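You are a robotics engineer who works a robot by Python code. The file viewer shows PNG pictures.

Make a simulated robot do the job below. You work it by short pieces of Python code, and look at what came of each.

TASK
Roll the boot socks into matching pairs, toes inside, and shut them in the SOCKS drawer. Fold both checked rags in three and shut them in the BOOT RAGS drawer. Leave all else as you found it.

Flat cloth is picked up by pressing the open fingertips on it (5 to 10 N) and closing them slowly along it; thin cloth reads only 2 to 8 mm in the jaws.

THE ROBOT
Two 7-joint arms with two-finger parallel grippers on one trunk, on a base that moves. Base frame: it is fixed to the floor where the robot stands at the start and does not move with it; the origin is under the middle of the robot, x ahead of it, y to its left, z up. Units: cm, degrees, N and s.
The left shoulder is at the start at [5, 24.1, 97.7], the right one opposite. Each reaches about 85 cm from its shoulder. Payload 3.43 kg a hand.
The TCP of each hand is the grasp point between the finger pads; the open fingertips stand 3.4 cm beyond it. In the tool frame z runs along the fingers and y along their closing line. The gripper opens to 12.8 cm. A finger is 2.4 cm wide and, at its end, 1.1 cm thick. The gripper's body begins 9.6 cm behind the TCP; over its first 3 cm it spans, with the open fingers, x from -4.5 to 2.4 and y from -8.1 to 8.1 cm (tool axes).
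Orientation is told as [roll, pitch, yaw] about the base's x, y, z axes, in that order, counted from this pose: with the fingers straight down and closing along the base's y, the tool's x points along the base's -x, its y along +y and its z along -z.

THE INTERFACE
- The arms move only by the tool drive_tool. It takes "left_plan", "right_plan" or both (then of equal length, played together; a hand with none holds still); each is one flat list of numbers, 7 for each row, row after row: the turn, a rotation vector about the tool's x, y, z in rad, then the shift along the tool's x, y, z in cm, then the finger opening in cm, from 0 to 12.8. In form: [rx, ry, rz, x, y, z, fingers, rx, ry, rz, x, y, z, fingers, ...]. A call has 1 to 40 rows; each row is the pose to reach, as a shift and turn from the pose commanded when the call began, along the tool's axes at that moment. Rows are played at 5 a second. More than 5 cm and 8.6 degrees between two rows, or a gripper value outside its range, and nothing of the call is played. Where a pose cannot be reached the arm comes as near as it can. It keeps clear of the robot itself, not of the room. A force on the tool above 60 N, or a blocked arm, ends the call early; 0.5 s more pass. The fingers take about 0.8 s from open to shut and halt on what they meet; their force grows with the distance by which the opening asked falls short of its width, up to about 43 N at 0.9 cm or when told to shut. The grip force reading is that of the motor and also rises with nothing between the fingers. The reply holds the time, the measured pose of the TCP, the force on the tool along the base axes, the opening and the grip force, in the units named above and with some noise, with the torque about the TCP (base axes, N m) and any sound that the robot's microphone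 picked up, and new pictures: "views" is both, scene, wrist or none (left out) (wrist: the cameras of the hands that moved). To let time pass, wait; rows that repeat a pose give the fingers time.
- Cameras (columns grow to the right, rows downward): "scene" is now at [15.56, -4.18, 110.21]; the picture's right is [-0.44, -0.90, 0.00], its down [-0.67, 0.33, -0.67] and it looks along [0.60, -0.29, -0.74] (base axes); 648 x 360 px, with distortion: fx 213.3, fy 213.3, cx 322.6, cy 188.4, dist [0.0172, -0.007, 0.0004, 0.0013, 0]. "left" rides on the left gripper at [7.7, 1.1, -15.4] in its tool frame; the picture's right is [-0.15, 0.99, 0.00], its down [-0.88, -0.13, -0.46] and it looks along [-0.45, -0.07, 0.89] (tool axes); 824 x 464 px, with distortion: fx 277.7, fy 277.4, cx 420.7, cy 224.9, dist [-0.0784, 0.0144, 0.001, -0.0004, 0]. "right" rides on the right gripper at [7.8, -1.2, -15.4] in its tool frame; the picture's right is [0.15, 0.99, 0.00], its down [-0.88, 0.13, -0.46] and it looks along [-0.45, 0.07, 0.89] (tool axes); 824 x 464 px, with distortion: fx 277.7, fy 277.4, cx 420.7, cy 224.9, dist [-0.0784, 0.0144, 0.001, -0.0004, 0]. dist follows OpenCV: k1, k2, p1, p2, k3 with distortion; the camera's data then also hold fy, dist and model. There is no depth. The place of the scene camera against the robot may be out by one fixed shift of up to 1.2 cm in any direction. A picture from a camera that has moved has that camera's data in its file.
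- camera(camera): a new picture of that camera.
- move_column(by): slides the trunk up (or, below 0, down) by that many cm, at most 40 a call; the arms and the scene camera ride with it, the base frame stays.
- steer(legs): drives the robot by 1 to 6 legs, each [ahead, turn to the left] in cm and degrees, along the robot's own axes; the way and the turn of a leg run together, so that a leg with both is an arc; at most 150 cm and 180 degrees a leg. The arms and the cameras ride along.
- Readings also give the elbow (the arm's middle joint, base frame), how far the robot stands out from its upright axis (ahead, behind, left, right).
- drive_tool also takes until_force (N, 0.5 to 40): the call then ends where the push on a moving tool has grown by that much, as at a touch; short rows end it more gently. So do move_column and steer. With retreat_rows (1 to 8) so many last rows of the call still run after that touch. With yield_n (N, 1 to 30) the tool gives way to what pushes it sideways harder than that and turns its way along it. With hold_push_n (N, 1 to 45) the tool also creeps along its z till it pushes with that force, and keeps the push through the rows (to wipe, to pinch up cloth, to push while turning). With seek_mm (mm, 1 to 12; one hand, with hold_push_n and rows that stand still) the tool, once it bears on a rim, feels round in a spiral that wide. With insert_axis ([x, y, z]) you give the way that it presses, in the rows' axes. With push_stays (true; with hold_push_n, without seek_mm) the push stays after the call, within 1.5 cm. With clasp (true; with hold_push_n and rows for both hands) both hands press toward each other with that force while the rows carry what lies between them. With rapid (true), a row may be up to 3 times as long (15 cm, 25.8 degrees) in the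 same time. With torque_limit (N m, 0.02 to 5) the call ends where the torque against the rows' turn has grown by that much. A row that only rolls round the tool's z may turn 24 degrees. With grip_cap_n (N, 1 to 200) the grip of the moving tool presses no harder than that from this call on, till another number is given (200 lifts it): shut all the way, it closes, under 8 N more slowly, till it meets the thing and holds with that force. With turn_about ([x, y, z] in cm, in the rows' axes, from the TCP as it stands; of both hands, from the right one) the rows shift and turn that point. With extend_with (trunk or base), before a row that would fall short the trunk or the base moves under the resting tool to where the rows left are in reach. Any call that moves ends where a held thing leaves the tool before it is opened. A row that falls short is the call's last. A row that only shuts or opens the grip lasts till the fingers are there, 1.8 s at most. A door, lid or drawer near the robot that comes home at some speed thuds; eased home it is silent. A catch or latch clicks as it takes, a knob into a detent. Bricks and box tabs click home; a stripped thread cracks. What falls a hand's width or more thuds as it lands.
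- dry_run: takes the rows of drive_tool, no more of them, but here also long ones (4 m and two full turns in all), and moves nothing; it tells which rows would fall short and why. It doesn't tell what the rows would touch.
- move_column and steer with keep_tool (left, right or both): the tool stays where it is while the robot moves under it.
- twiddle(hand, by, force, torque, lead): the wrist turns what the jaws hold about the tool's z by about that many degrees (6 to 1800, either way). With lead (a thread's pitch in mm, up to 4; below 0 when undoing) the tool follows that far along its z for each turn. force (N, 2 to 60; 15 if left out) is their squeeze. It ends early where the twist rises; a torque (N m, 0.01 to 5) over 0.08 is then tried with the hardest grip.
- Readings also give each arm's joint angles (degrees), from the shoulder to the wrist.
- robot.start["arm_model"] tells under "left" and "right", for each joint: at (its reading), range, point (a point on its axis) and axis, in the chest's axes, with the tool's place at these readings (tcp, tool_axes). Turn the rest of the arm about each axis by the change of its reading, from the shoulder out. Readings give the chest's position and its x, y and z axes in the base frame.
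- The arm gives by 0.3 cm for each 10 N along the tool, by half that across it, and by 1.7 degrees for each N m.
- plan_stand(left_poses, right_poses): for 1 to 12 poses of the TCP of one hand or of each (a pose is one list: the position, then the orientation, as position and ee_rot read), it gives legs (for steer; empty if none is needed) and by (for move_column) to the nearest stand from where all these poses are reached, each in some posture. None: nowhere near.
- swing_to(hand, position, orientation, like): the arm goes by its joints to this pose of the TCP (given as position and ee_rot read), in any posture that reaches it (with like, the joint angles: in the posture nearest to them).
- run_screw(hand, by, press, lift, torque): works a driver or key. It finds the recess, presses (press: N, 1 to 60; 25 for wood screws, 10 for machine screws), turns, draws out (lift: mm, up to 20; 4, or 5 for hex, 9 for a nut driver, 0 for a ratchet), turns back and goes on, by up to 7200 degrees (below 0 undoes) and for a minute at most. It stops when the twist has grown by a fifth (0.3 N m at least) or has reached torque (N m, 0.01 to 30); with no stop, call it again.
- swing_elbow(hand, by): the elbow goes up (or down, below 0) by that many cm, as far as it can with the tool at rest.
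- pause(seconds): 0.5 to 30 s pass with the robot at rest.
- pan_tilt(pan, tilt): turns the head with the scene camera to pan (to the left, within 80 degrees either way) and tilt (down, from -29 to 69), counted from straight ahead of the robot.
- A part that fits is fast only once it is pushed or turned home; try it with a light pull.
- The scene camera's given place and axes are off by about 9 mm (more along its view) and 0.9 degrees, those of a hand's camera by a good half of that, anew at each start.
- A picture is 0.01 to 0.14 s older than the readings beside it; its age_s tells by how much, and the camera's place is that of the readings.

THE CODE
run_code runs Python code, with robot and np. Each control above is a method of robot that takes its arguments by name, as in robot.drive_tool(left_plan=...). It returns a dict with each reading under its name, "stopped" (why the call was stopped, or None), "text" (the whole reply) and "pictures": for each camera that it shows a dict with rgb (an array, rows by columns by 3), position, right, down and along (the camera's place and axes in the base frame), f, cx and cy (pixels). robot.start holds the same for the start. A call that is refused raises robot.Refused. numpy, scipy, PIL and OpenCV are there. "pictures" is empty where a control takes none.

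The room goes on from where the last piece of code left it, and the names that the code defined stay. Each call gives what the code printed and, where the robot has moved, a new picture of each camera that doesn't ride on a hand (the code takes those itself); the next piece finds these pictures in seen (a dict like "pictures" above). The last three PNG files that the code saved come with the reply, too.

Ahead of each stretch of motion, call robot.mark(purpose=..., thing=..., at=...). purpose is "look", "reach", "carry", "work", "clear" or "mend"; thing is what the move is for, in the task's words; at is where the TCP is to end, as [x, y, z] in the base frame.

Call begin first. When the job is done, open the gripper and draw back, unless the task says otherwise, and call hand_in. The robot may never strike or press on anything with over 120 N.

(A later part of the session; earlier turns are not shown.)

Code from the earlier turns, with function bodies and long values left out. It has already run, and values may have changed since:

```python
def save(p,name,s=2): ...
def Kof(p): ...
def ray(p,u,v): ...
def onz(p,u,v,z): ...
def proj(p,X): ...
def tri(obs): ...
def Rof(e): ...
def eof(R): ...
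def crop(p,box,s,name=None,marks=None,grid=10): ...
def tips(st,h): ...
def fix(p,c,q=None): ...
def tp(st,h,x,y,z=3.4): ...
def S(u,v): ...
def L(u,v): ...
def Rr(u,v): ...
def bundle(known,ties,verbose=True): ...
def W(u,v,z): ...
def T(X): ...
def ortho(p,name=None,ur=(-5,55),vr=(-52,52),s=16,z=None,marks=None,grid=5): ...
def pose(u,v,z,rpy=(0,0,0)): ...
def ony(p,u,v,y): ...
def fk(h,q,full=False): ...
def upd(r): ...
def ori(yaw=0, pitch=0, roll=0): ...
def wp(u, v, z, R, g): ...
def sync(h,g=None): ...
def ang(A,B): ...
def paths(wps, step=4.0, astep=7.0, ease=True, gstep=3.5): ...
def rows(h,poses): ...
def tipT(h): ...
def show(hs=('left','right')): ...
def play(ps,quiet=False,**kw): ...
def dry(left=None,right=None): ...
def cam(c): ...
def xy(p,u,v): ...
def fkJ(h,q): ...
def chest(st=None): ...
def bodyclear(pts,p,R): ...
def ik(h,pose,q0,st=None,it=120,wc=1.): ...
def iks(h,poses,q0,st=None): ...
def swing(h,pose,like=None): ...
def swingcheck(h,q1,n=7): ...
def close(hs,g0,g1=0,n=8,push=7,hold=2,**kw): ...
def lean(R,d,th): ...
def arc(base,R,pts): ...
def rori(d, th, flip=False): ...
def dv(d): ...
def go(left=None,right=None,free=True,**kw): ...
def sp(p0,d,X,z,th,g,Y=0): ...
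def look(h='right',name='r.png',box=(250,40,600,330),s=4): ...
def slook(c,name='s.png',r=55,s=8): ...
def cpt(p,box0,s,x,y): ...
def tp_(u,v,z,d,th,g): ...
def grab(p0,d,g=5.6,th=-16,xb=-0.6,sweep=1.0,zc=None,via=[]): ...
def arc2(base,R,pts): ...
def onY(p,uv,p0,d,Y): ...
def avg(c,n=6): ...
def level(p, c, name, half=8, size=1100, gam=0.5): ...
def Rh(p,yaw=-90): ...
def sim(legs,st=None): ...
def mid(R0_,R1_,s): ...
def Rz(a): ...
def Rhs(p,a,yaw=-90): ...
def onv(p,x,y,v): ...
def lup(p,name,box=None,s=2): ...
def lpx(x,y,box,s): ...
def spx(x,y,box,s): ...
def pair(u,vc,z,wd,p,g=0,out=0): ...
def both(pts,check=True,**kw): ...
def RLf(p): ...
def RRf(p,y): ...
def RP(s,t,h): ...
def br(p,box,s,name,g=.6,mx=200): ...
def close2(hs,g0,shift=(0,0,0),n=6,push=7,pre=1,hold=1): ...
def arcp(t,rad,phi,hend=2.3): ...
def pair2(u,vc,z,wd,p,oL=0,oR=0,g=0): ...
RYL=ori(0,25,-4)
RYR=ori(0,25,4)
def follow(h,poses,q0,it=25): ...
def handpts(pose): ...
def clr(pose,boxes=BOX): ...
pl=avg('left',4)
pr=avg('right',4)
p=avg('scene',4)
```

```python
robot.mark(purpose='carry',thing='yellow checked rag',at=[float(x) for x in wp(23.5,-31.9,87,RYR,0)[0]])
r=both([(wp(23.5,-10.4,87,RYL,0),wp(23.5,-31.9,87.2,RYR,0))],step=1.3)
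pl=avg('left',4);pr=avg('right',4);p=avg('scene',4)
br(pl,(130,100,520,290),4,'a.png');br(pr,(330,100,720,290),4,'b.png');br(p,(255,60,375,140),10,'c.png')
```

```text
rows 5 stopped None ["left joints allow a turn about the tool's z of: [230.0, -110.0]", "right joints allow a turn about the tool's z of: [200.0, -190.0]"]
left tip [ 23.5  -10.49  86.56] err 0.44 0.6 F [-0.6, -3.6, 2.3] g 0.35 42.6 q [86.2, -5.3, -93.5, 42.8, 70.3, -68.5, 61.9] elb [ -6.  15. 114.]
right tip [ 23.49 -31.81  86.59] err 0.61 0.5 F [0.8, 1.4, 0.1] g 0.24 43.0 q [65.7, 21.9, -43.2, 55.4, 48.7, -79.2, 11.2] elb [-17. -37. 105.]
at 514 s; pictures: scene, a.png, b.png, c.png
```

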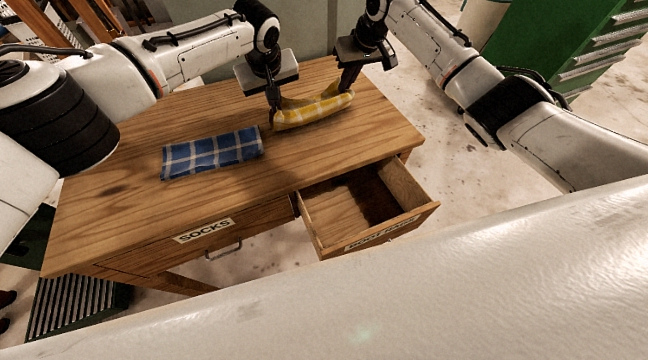

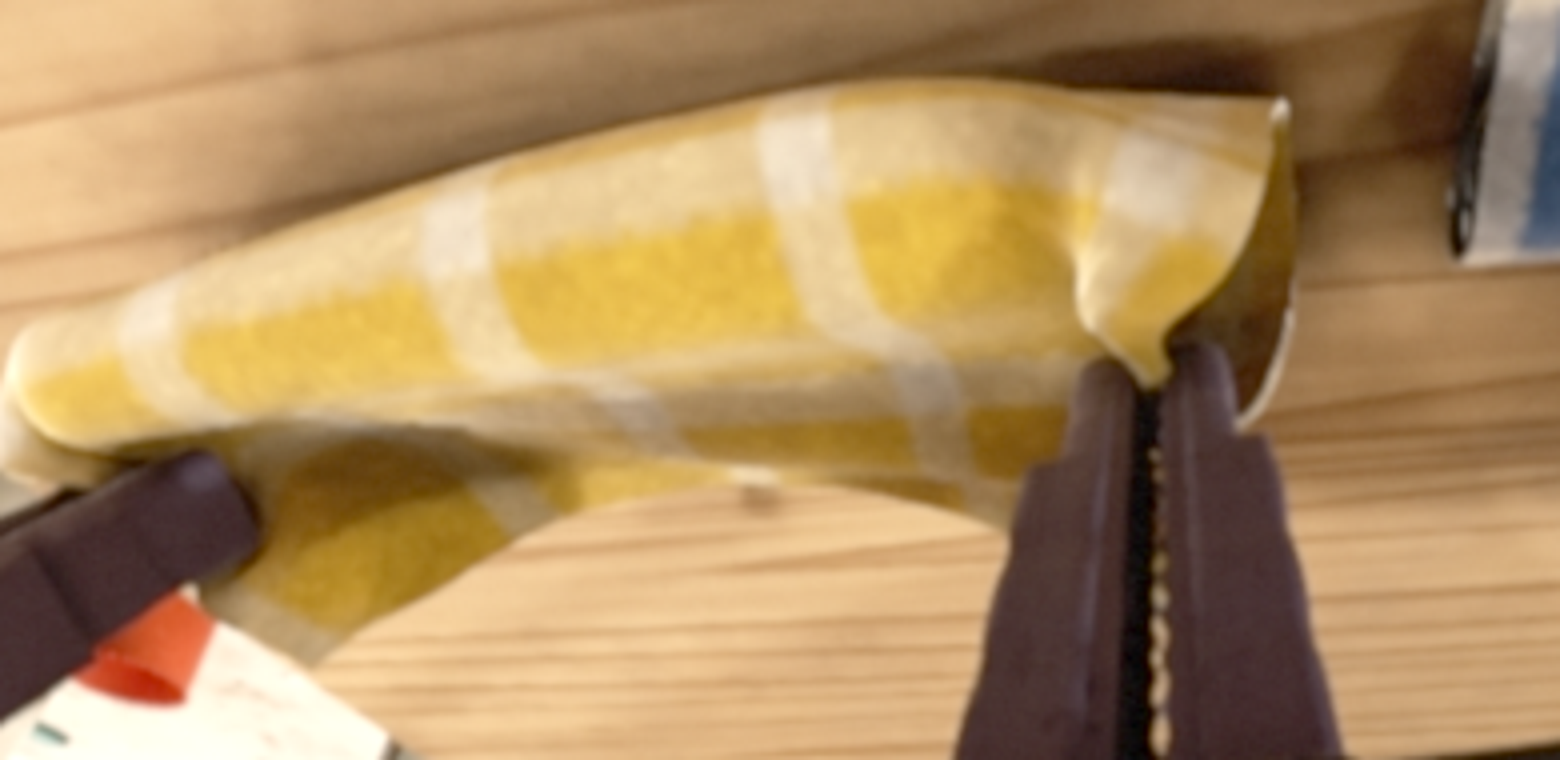

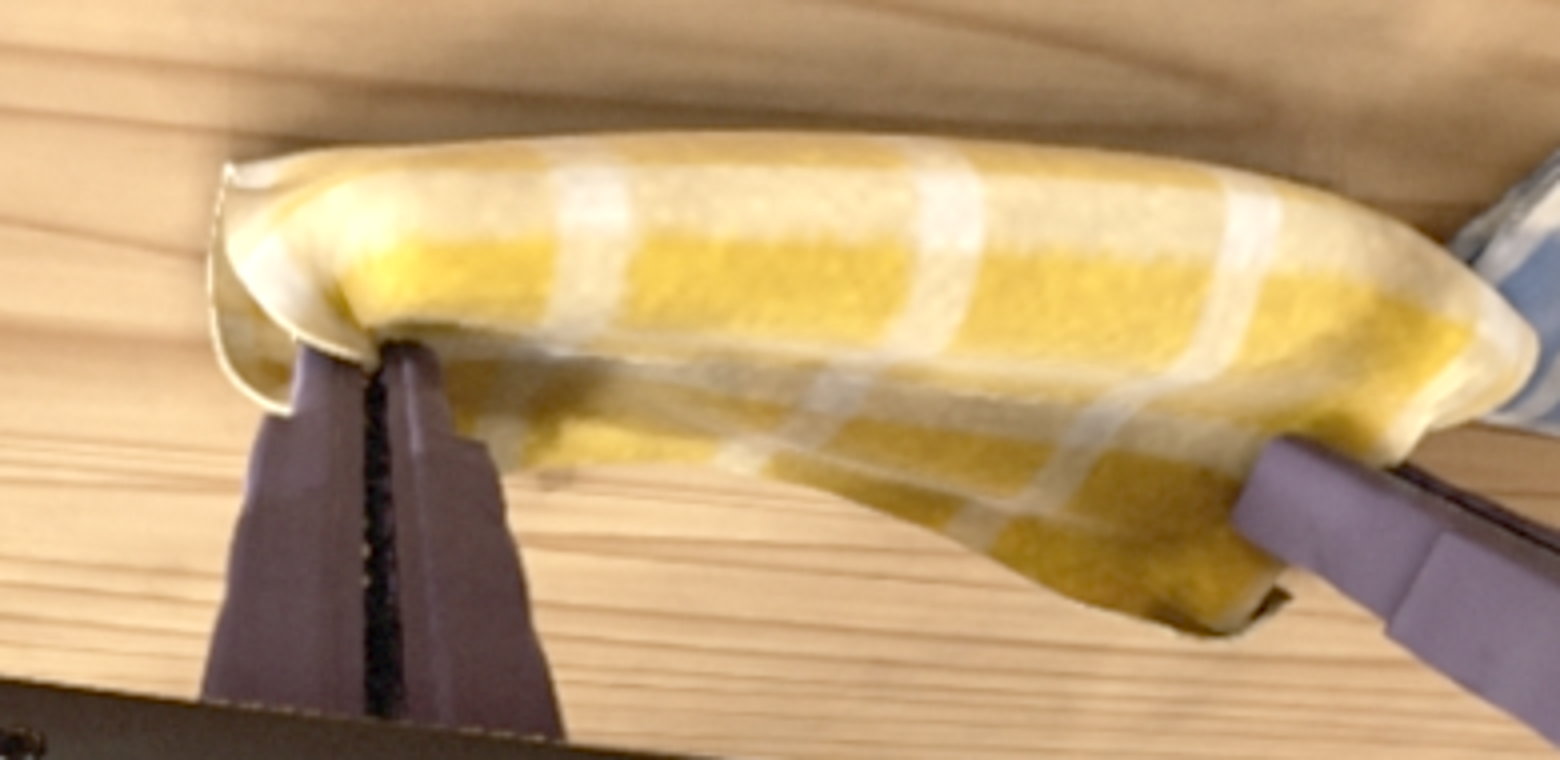

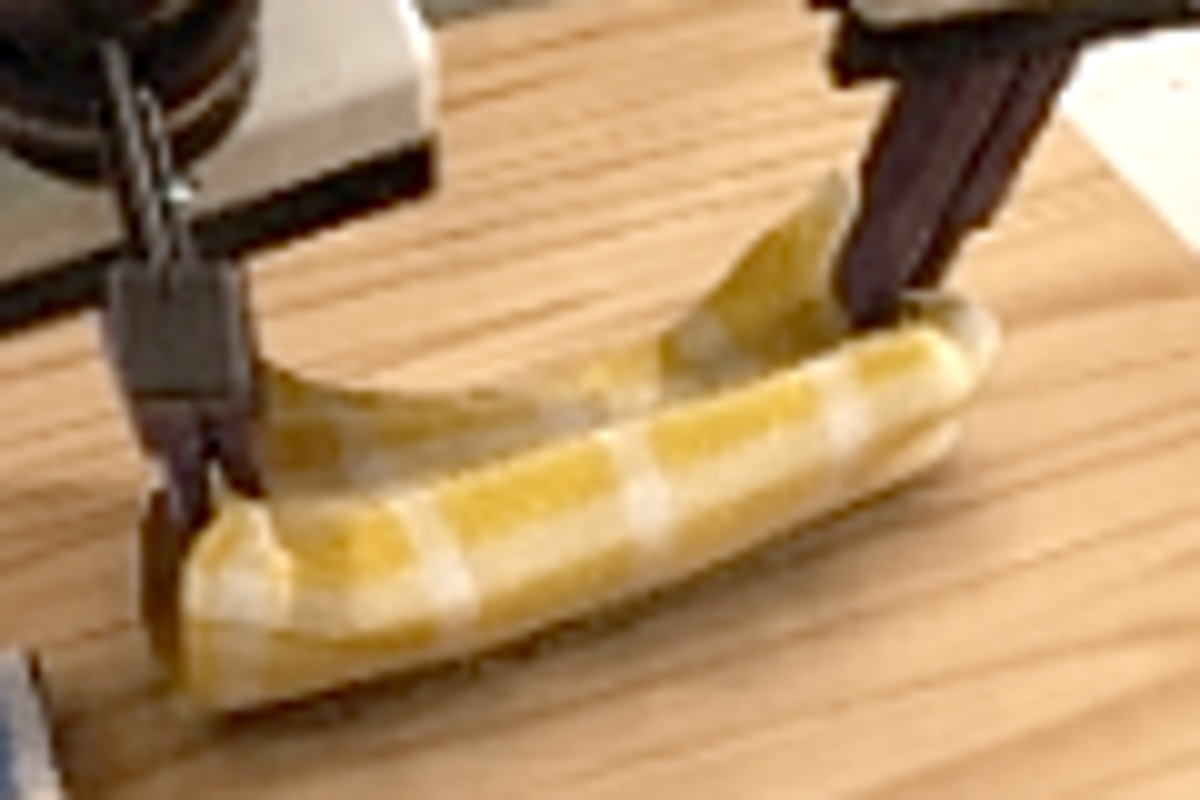

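```python
sync('left',0);sync('right',0)
def pr2(u,vc,z,p,wd=21.5,ro=0,g=0,yaw=0):
    a=np.radians(yaw);du,dv=-np.sin(a)*wd/2,np.cos(a)*wd/2
    return (wp(u+du,vc+dv,z,ori(yaw,p,-ro),g),wp(u-du,vc-dv,z,ori(yaw,p,ro),g))
pts=[pr2(20,-21.5,91.5,22,21.4,3),pr2(6,-23,92,16,21.5,1),pr2(-7,-24,89,11),pr2(-8.3,-24.1,76,8)]
robot.mark(purpose='carry',thing='yellow checked rag',at=[float(x) for x in pr2(-7.4,-24.1,63.3,8)[1][0]])
r=both(pts,step=3.0)
pl=avg('left',4);pr=avg('right',4);p=avg('scene',4)
br(pl,(100,20,620,320),3,'a.png');br(pr,(220,20,740,320),3,'b.png');br(p,(270,110,460,280),7,'c.png')
```

```text
rows 17 stopped None ["left joints allow a turn about the tool's z of: [280.0, -100.0]", "right joints allow a turn about the tool's z of: [160.0, -210.0]"]
left tip [ -8.28 -13.19  75.95] err 0.17 0.2 F [-0.8, -4.5, 0.1] g 0.35 43.4 q [79.0, -4.6, -102.6, 89.7, 71.0, -80.5, 106.0] elb [ -6.  16. 109.]
right tip [ -8.36 -34.76  75.88] err 0.15 0.2 F [1.0, 2.0, 0.6] g 0.24 42.7 q [31.7, 63.2, -46.6, 118.0, 60.0, -84.2, 37.2] elb [-37. -51. 103.]
at 519 s; pictures: scene, a.png, b.png, c.png
```

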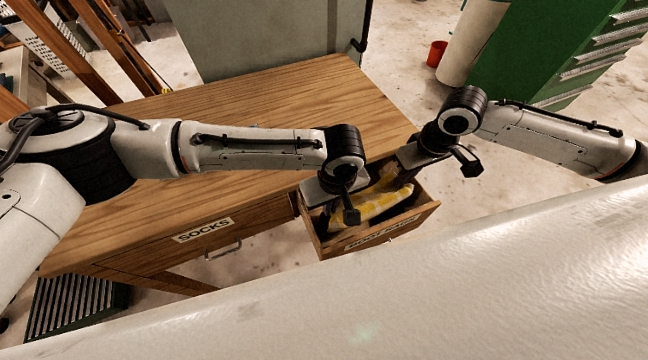

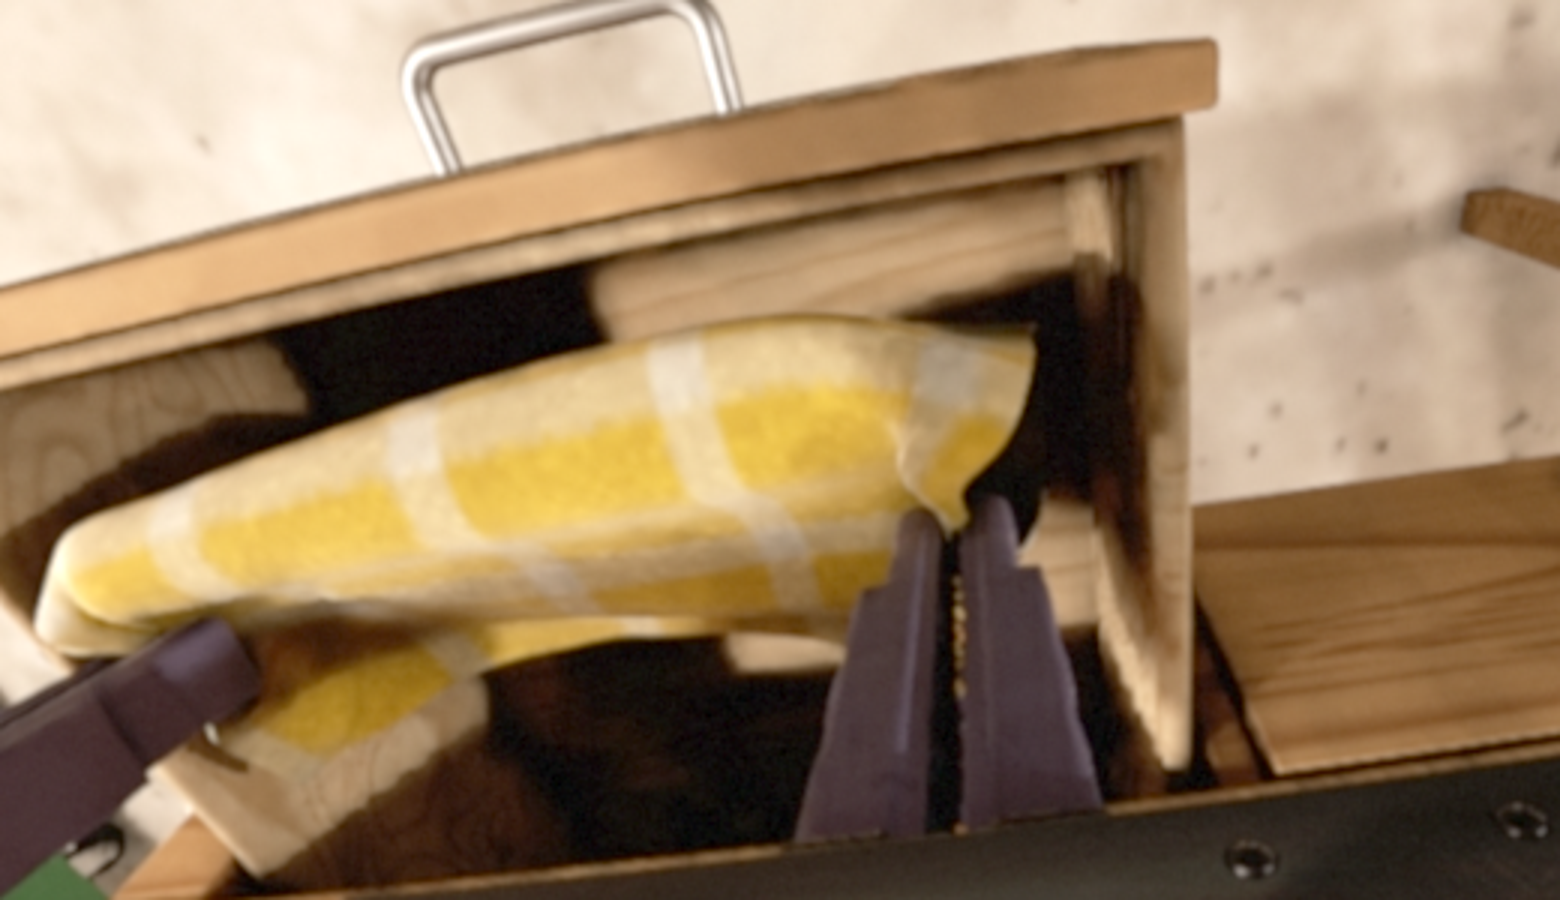

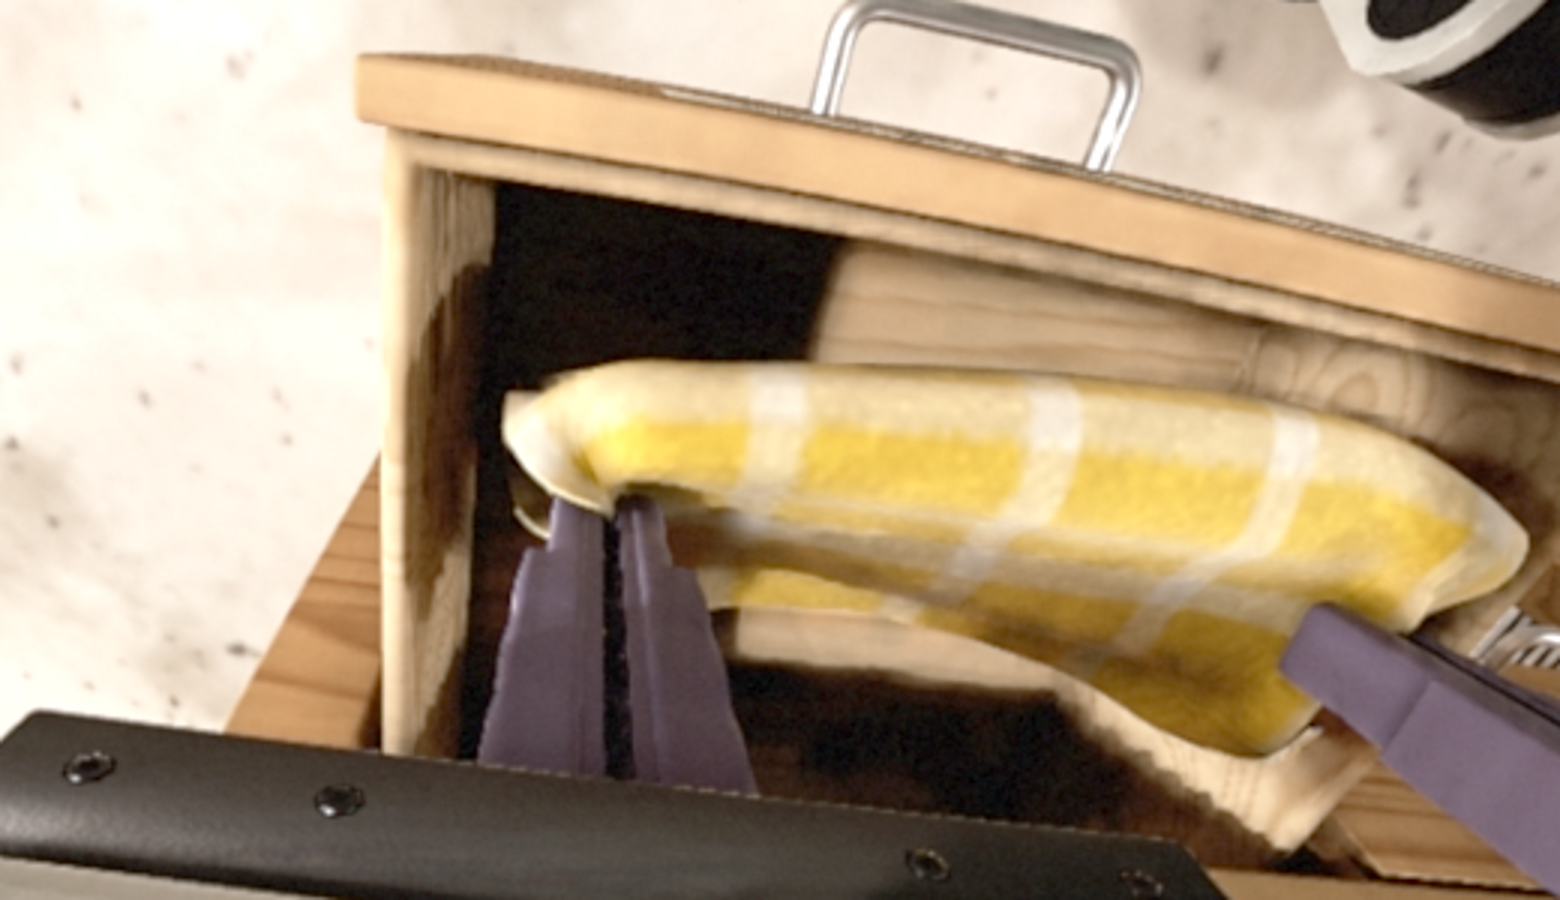

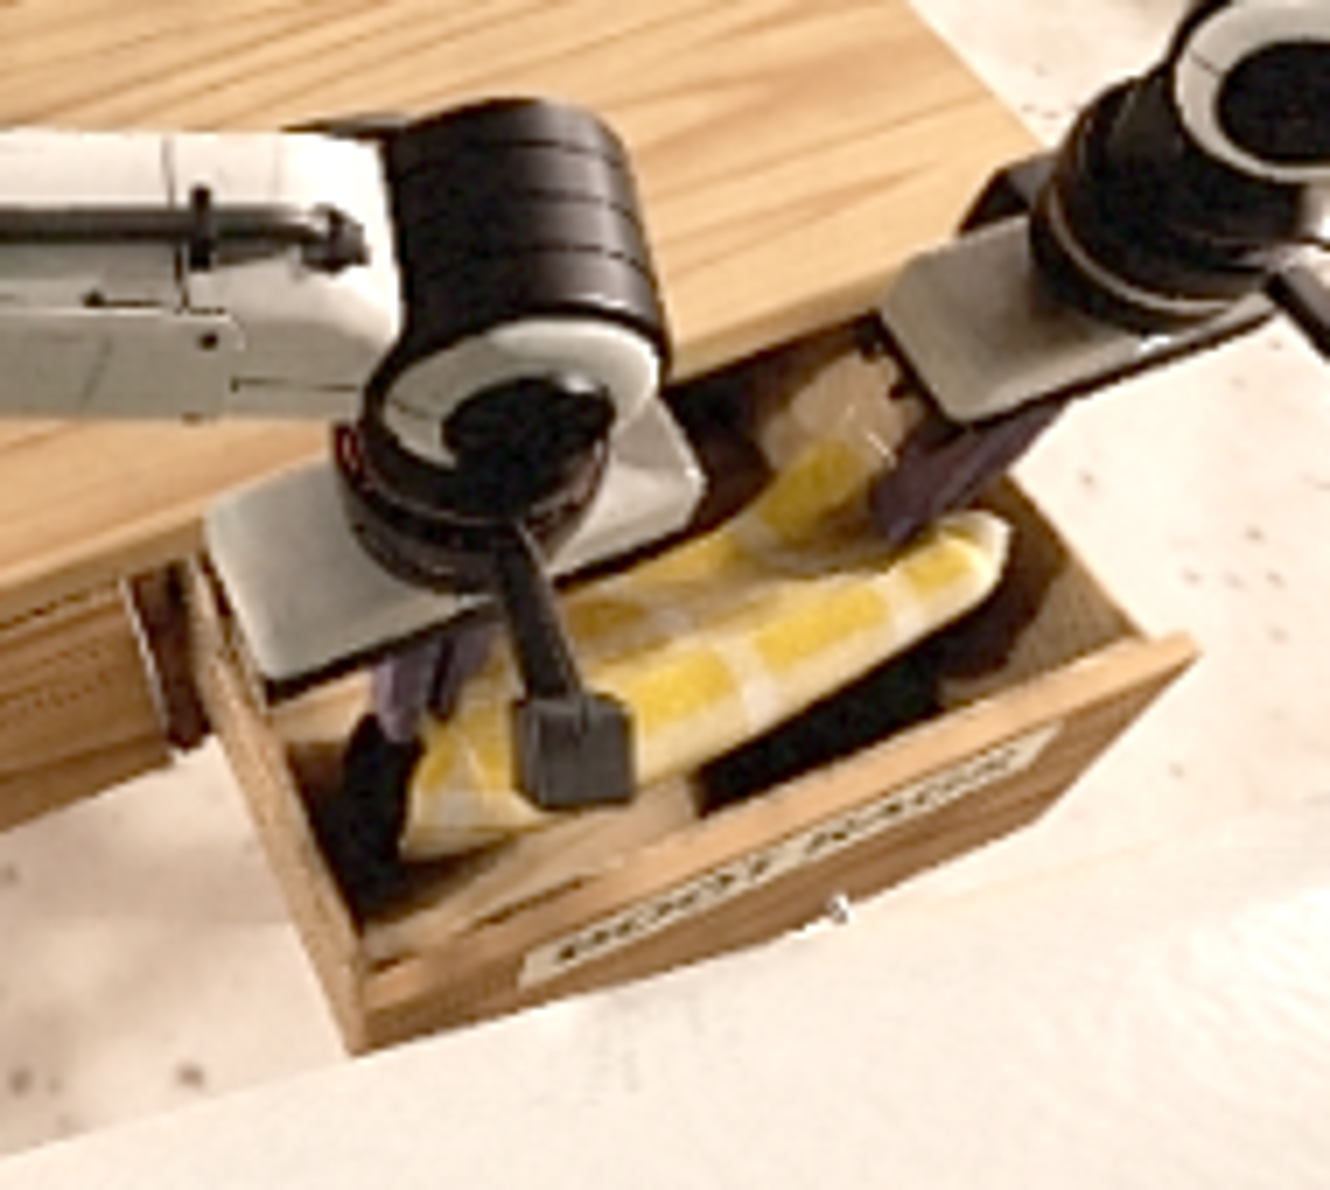

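```python
Lp=lambda x,y:(pl,100+x/3-.33,20+y/3-.33)
Rp=lambda x,y:(pr,220+x/3-.33,20+y/3-.33)
Sp=lambda x,y:(p,270+x/7-.43,110+y/7-.43)
for n_,ob in [('right inner corner',[Rp(418,167),Sp(1112,640)]),('left inner corner',[Lp(1140,162),Sp(368,935)]),('left wall far end outer',[Lp(1188,765),Rp(1310,835)]),('front right corner',[Rp(358,122),Sp(1180,632)]),('handle leg R',[Lp(450,175),Rp(825,115)]),('floor front right',[Rp(495,185),Lp(290,330)])]:
    X,e=tri(ob);print(n_,T(X).round(1),e)
save(pl,'l.png',2);save(pr,'r.png',2)
```

```text
right inner corner [-15.8 -40.   73.9] [0.15, 0.15]
left inner corner [-15.9  -8.3  76.2] [0.31, 0.31]
left wall far end outer [ 0.5 -7.5 75.5] [0.29, 0.29]
front right corner [-17.  -40.8  76.3] [0.06, 0.06]
handle leg R [-18.  -28.9  62.7] [0.02, 0.02]
floor front right [-13.8 -39.9  59.8] [0.04, 0.04]
at 519 s; pictures: l.png, r.png
```

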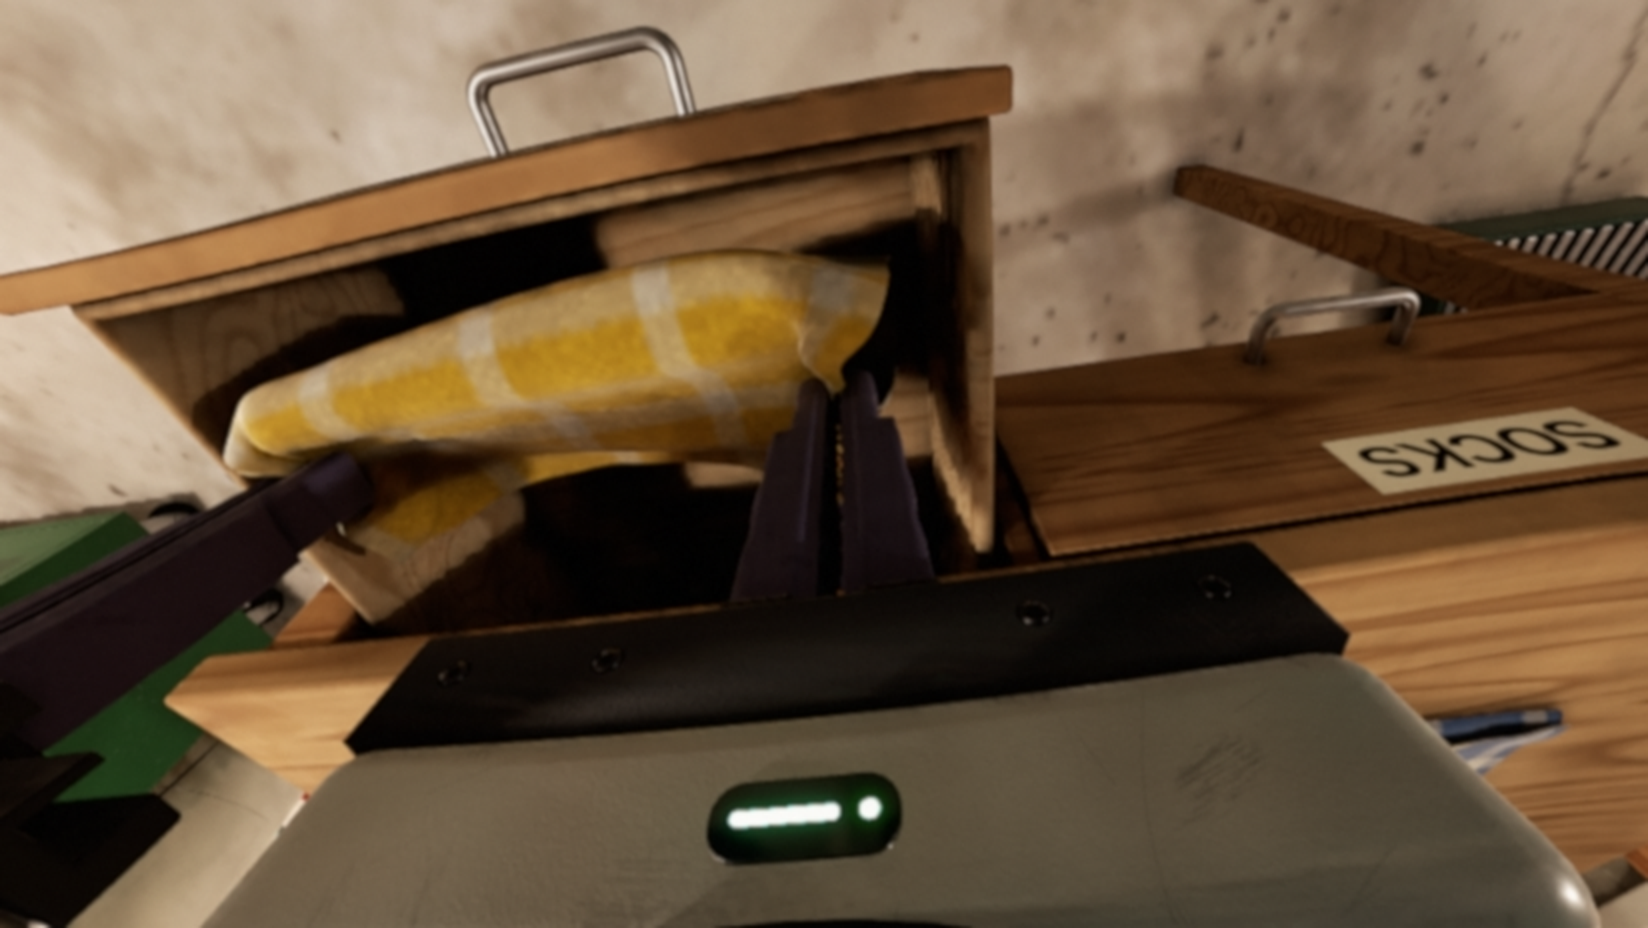

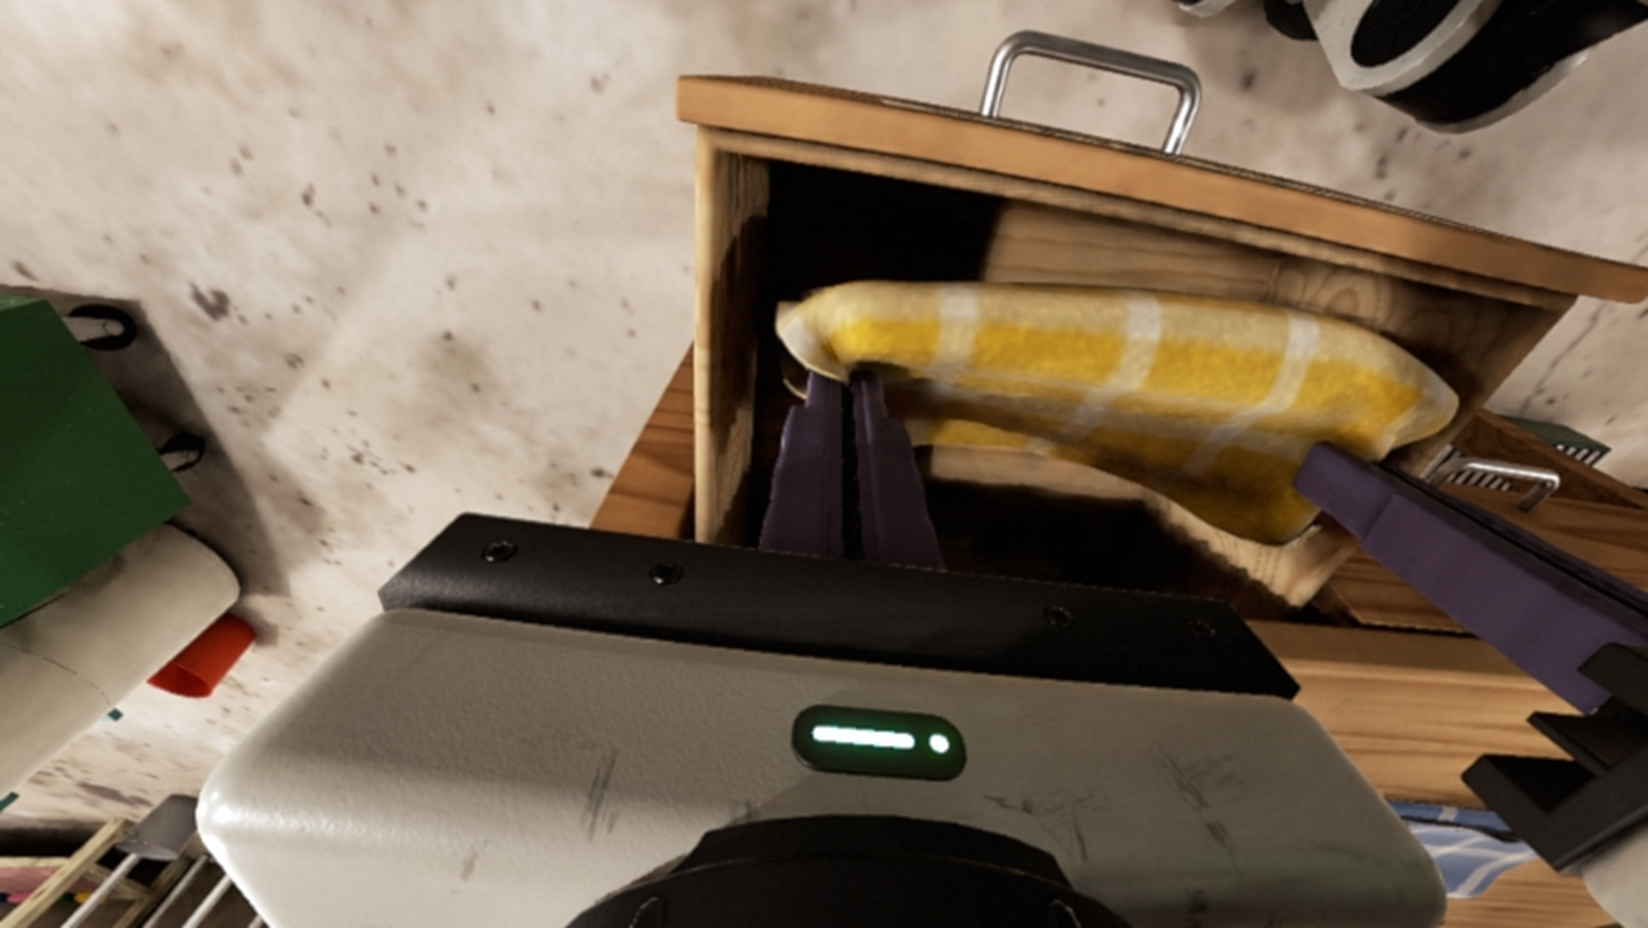

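```python
robot.mark(purpose='carry',thing='yellow checked rag',at=[float(x) for x in pr2(-7.6,-24.1,63.5,8)[1][0]])
r=both([pr2(-8.0,-24.1,68,9),pr2(-7.6,-24.1,63.5,8)],step=1.8,until_force=7)
pl=avg('left',4);pr=avg('right',4);p=avg('scene',4)
br(pl,(130,70,560,310),3.5,'a.png',g=0.5);br(pr,(300,70,730,310),3.5,'b.png',g=0.5)
```

```text
rows 9 stopped None ["left joints allow a turn about the tool's z of: [270.0, -100.0]", "right joints allow a turn about the tool's z of: [190.0, -220.0]"]
left tip [ -7.59 -13.12  63.43] err 0.24 0.2 F [-0.8, -5.2, 2.5] g 0.35 42.9 q [65.9, -8.4, -112.3, 72.9, 62.2, -68.1, 101.4] elb [ -9.  14. 103.]
right tip [ -7.58 -34.73  63.45] err 0.11 0.4 F [0.3, 2.9, 0.9] g 0.24 42.8 q [23.9, 53.8, -52.9, 101.1, 48.0, -69.4, 32.6] elb [-37. -49.  98.]
Traceback (most recent call last):
  File "code162", line 4, in <module>
    br(pl,(130,70,560,310),3.5,'a.png',g=0.5);br(pr,(300,70,730,310),3.5,'b.png',g=0.5)
    ~~^^^^^^^^^^^^^^^^^^^^^^^^^^^^^^^^^^^^^^^
  File "code115", line 2, in br
    a=p.get('f32',p['rgb'].astype('f4'))[box[1]:box[3],box[0]:box[2]];Image.fromarray((np.clip(a/mx,0,1)**g*255).astype('u1')).resize(((box[2]-box[0])*s,(box[3]-box[1])*s),Image.BICUBIC).save(name)
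                                                                      ~~~~~~~~~~~~~~~~~~~~~~~~~~~~~~~~~~~~~~~~~~~~~~~~~~~~~~~~~~~~~~~^^^^^^^^^^^^^^^^^^^^^^^^^^^^^^^^^^^^^^^^^^^^^^^^^^^^^
TypeError: 'float' object cannot be interpreted as an integer
at 524 s; pictures: scene
```

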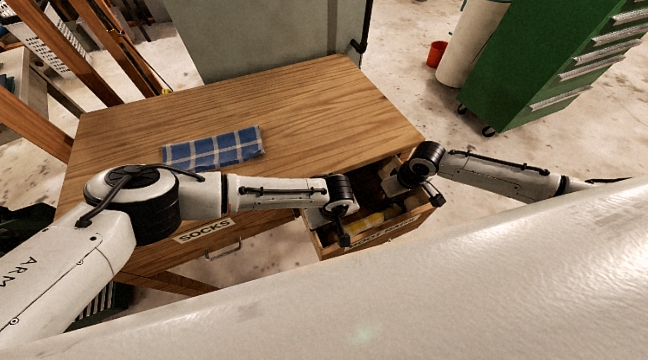

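```python
br(pl,(130,70,560,310),4,'a.png',g=0.5);br(pr,(300,70,730,310),4,'b.png',g=0.5)
```

```text
at 524 s; pictures: a.png, b.png
```

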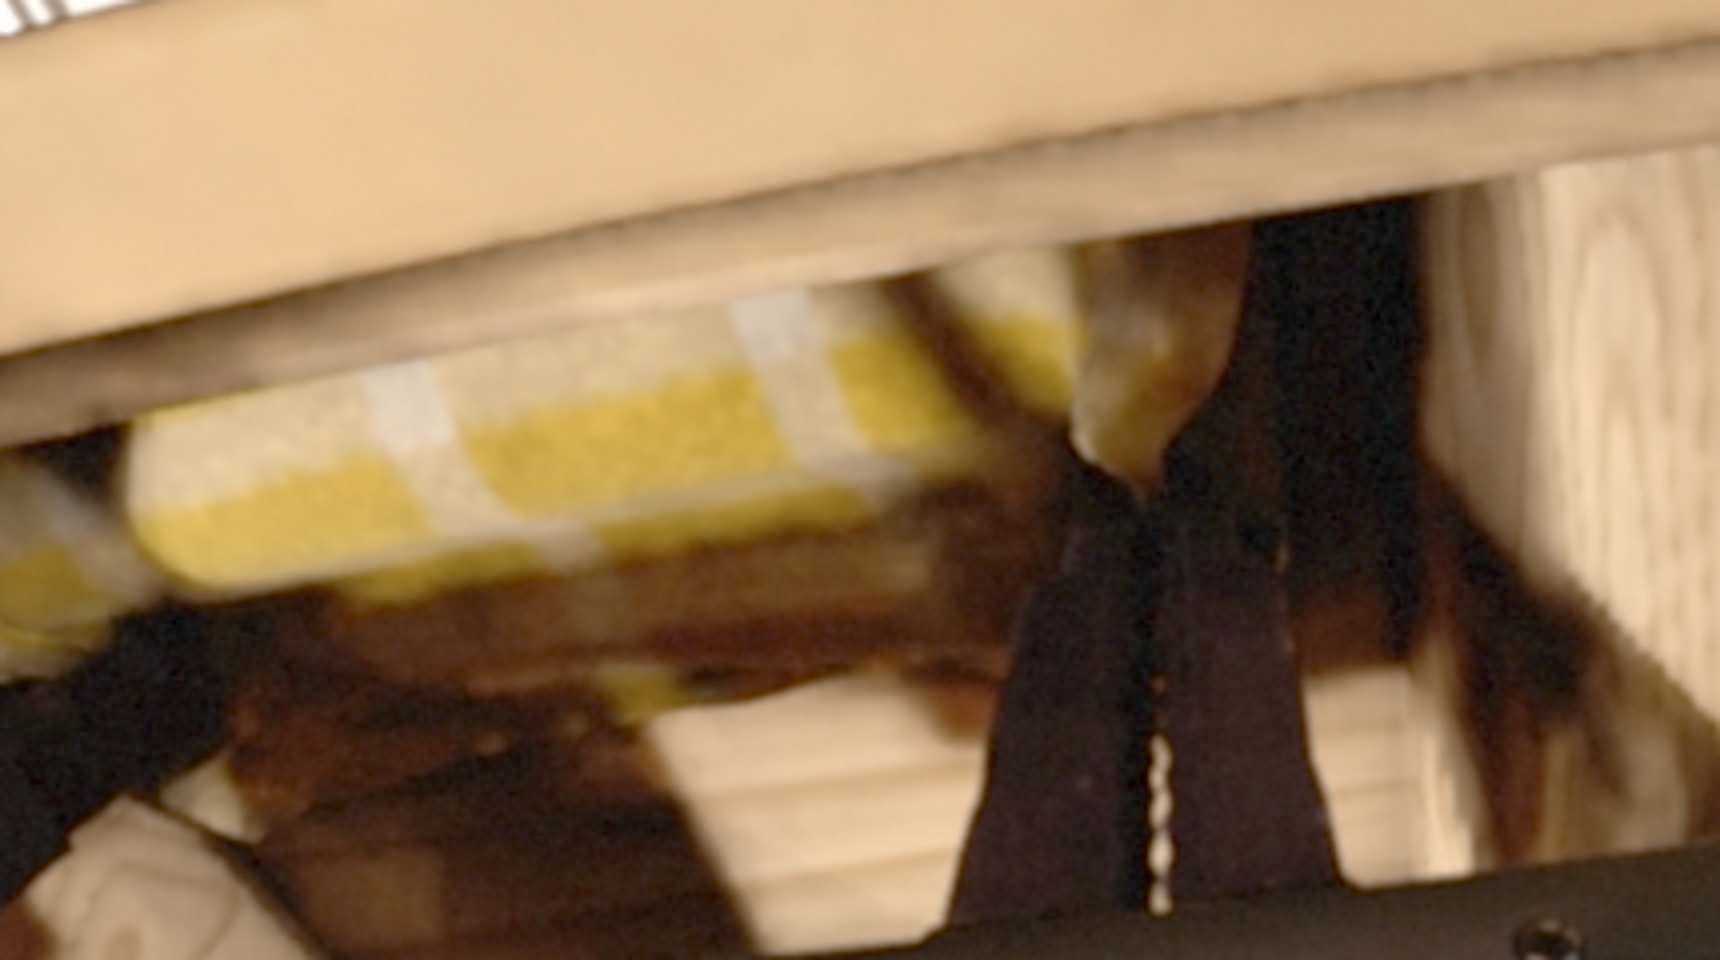

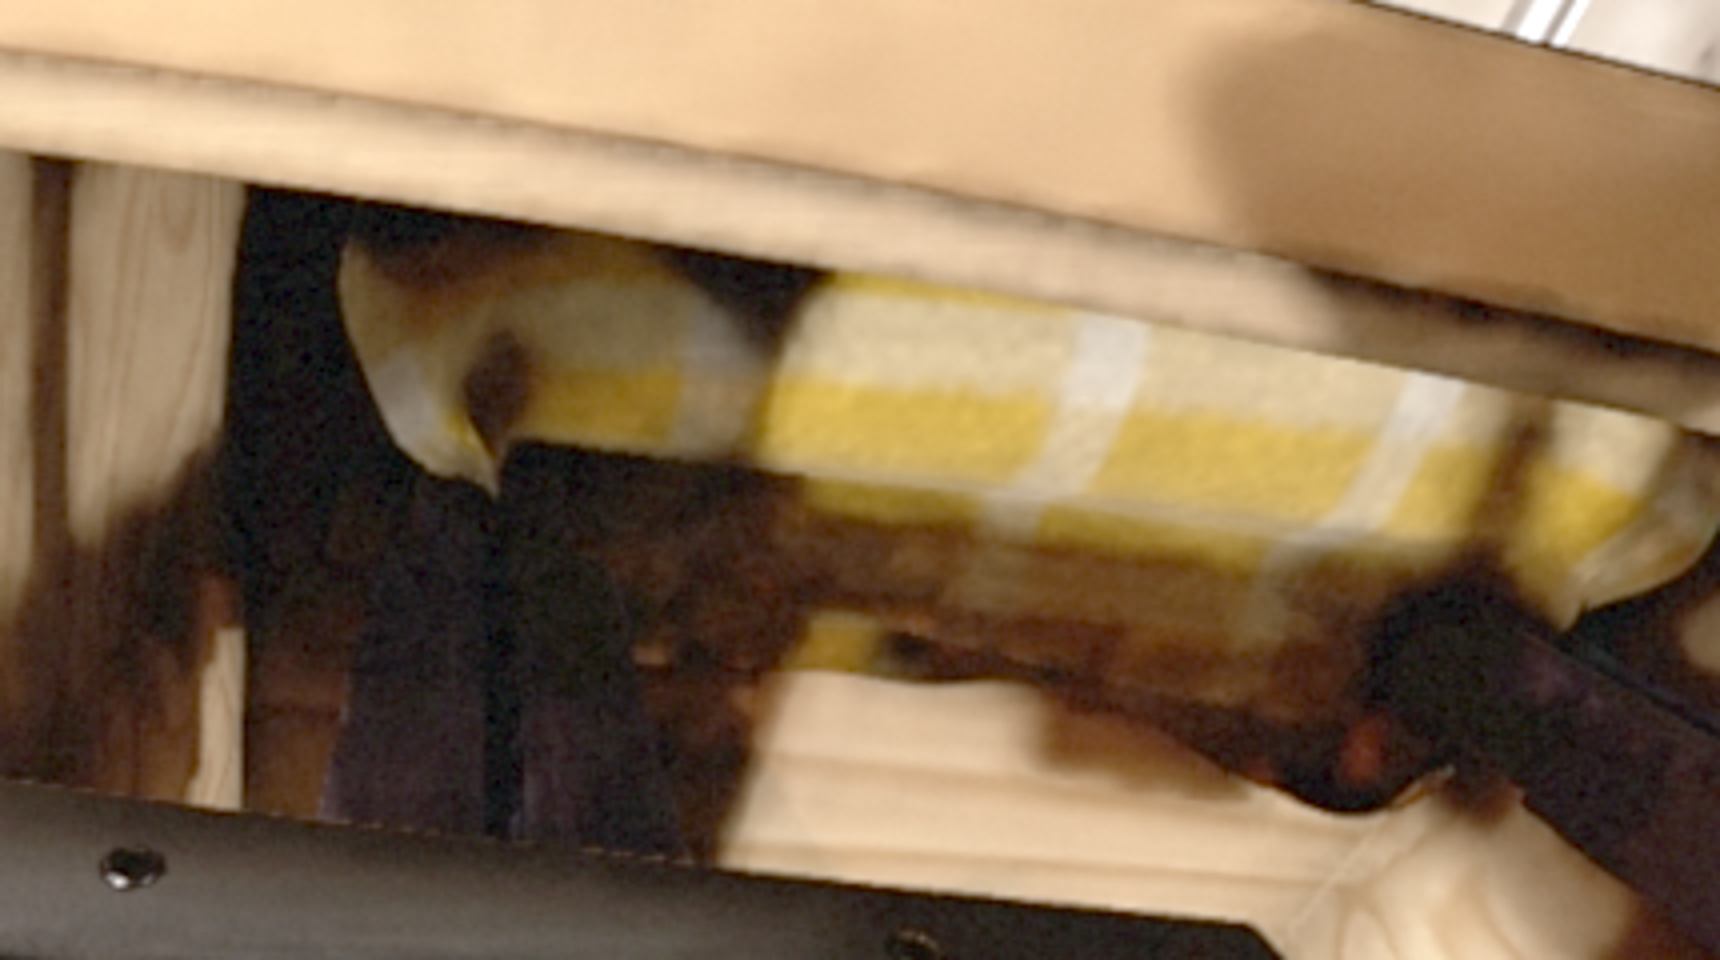

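```python
Lp=lambda x,y:(pl,130+x/4-.37,70+y/4-.37)
Rp=lambda x,y:(pr,300+x/4-.37,70+y/4-.37)
for n_,ob in [('fold stripe x centre, far bound',[Lp(430,455),Rp(1085,405)]),('fold stripe x left, far bound',[Lp(800,358),Rp(1410,440)]),('mid stripe x centre',[Lp(595,600),Rp(985,590)]),('far edge centre',[Lp(700,705),Rp(900,680)]),('far-left curl',[Lp(1283,555),Rp(1450,770)])]:
    X,e=tri(ob);print(n_,T(X).round(1),e)
pl=avg('left',12);pr=avg('right',12)
br(pl,(130,130,480,310),5,'a.png',g=0.5,mx=70);br(pr,(350,130,730,310),5,'b.png',g=0.5,mx=70)
p=avg('scene',6);br(p,(290,150,440,270),9,'c.png',g=0.5)
```

```text
fold stripe x centre, far bound [-11.8 -24.9  64.4] [0.09, 0.09]
fold stripe x left, far bound [-12.1 -18.3  64.1] [0.03, 0.03]
mid stripe x centre [ -7.4 -24.4  63.1] [0.2, 0.2]
far edge centre [ -3.6 -24.4  61.5] [0.02, 0.02]
far-left curl [ -5.  -10.9  62.7] [0.98, 0.98]
at 524 s; pictures: a.png, b.png, c.png
```

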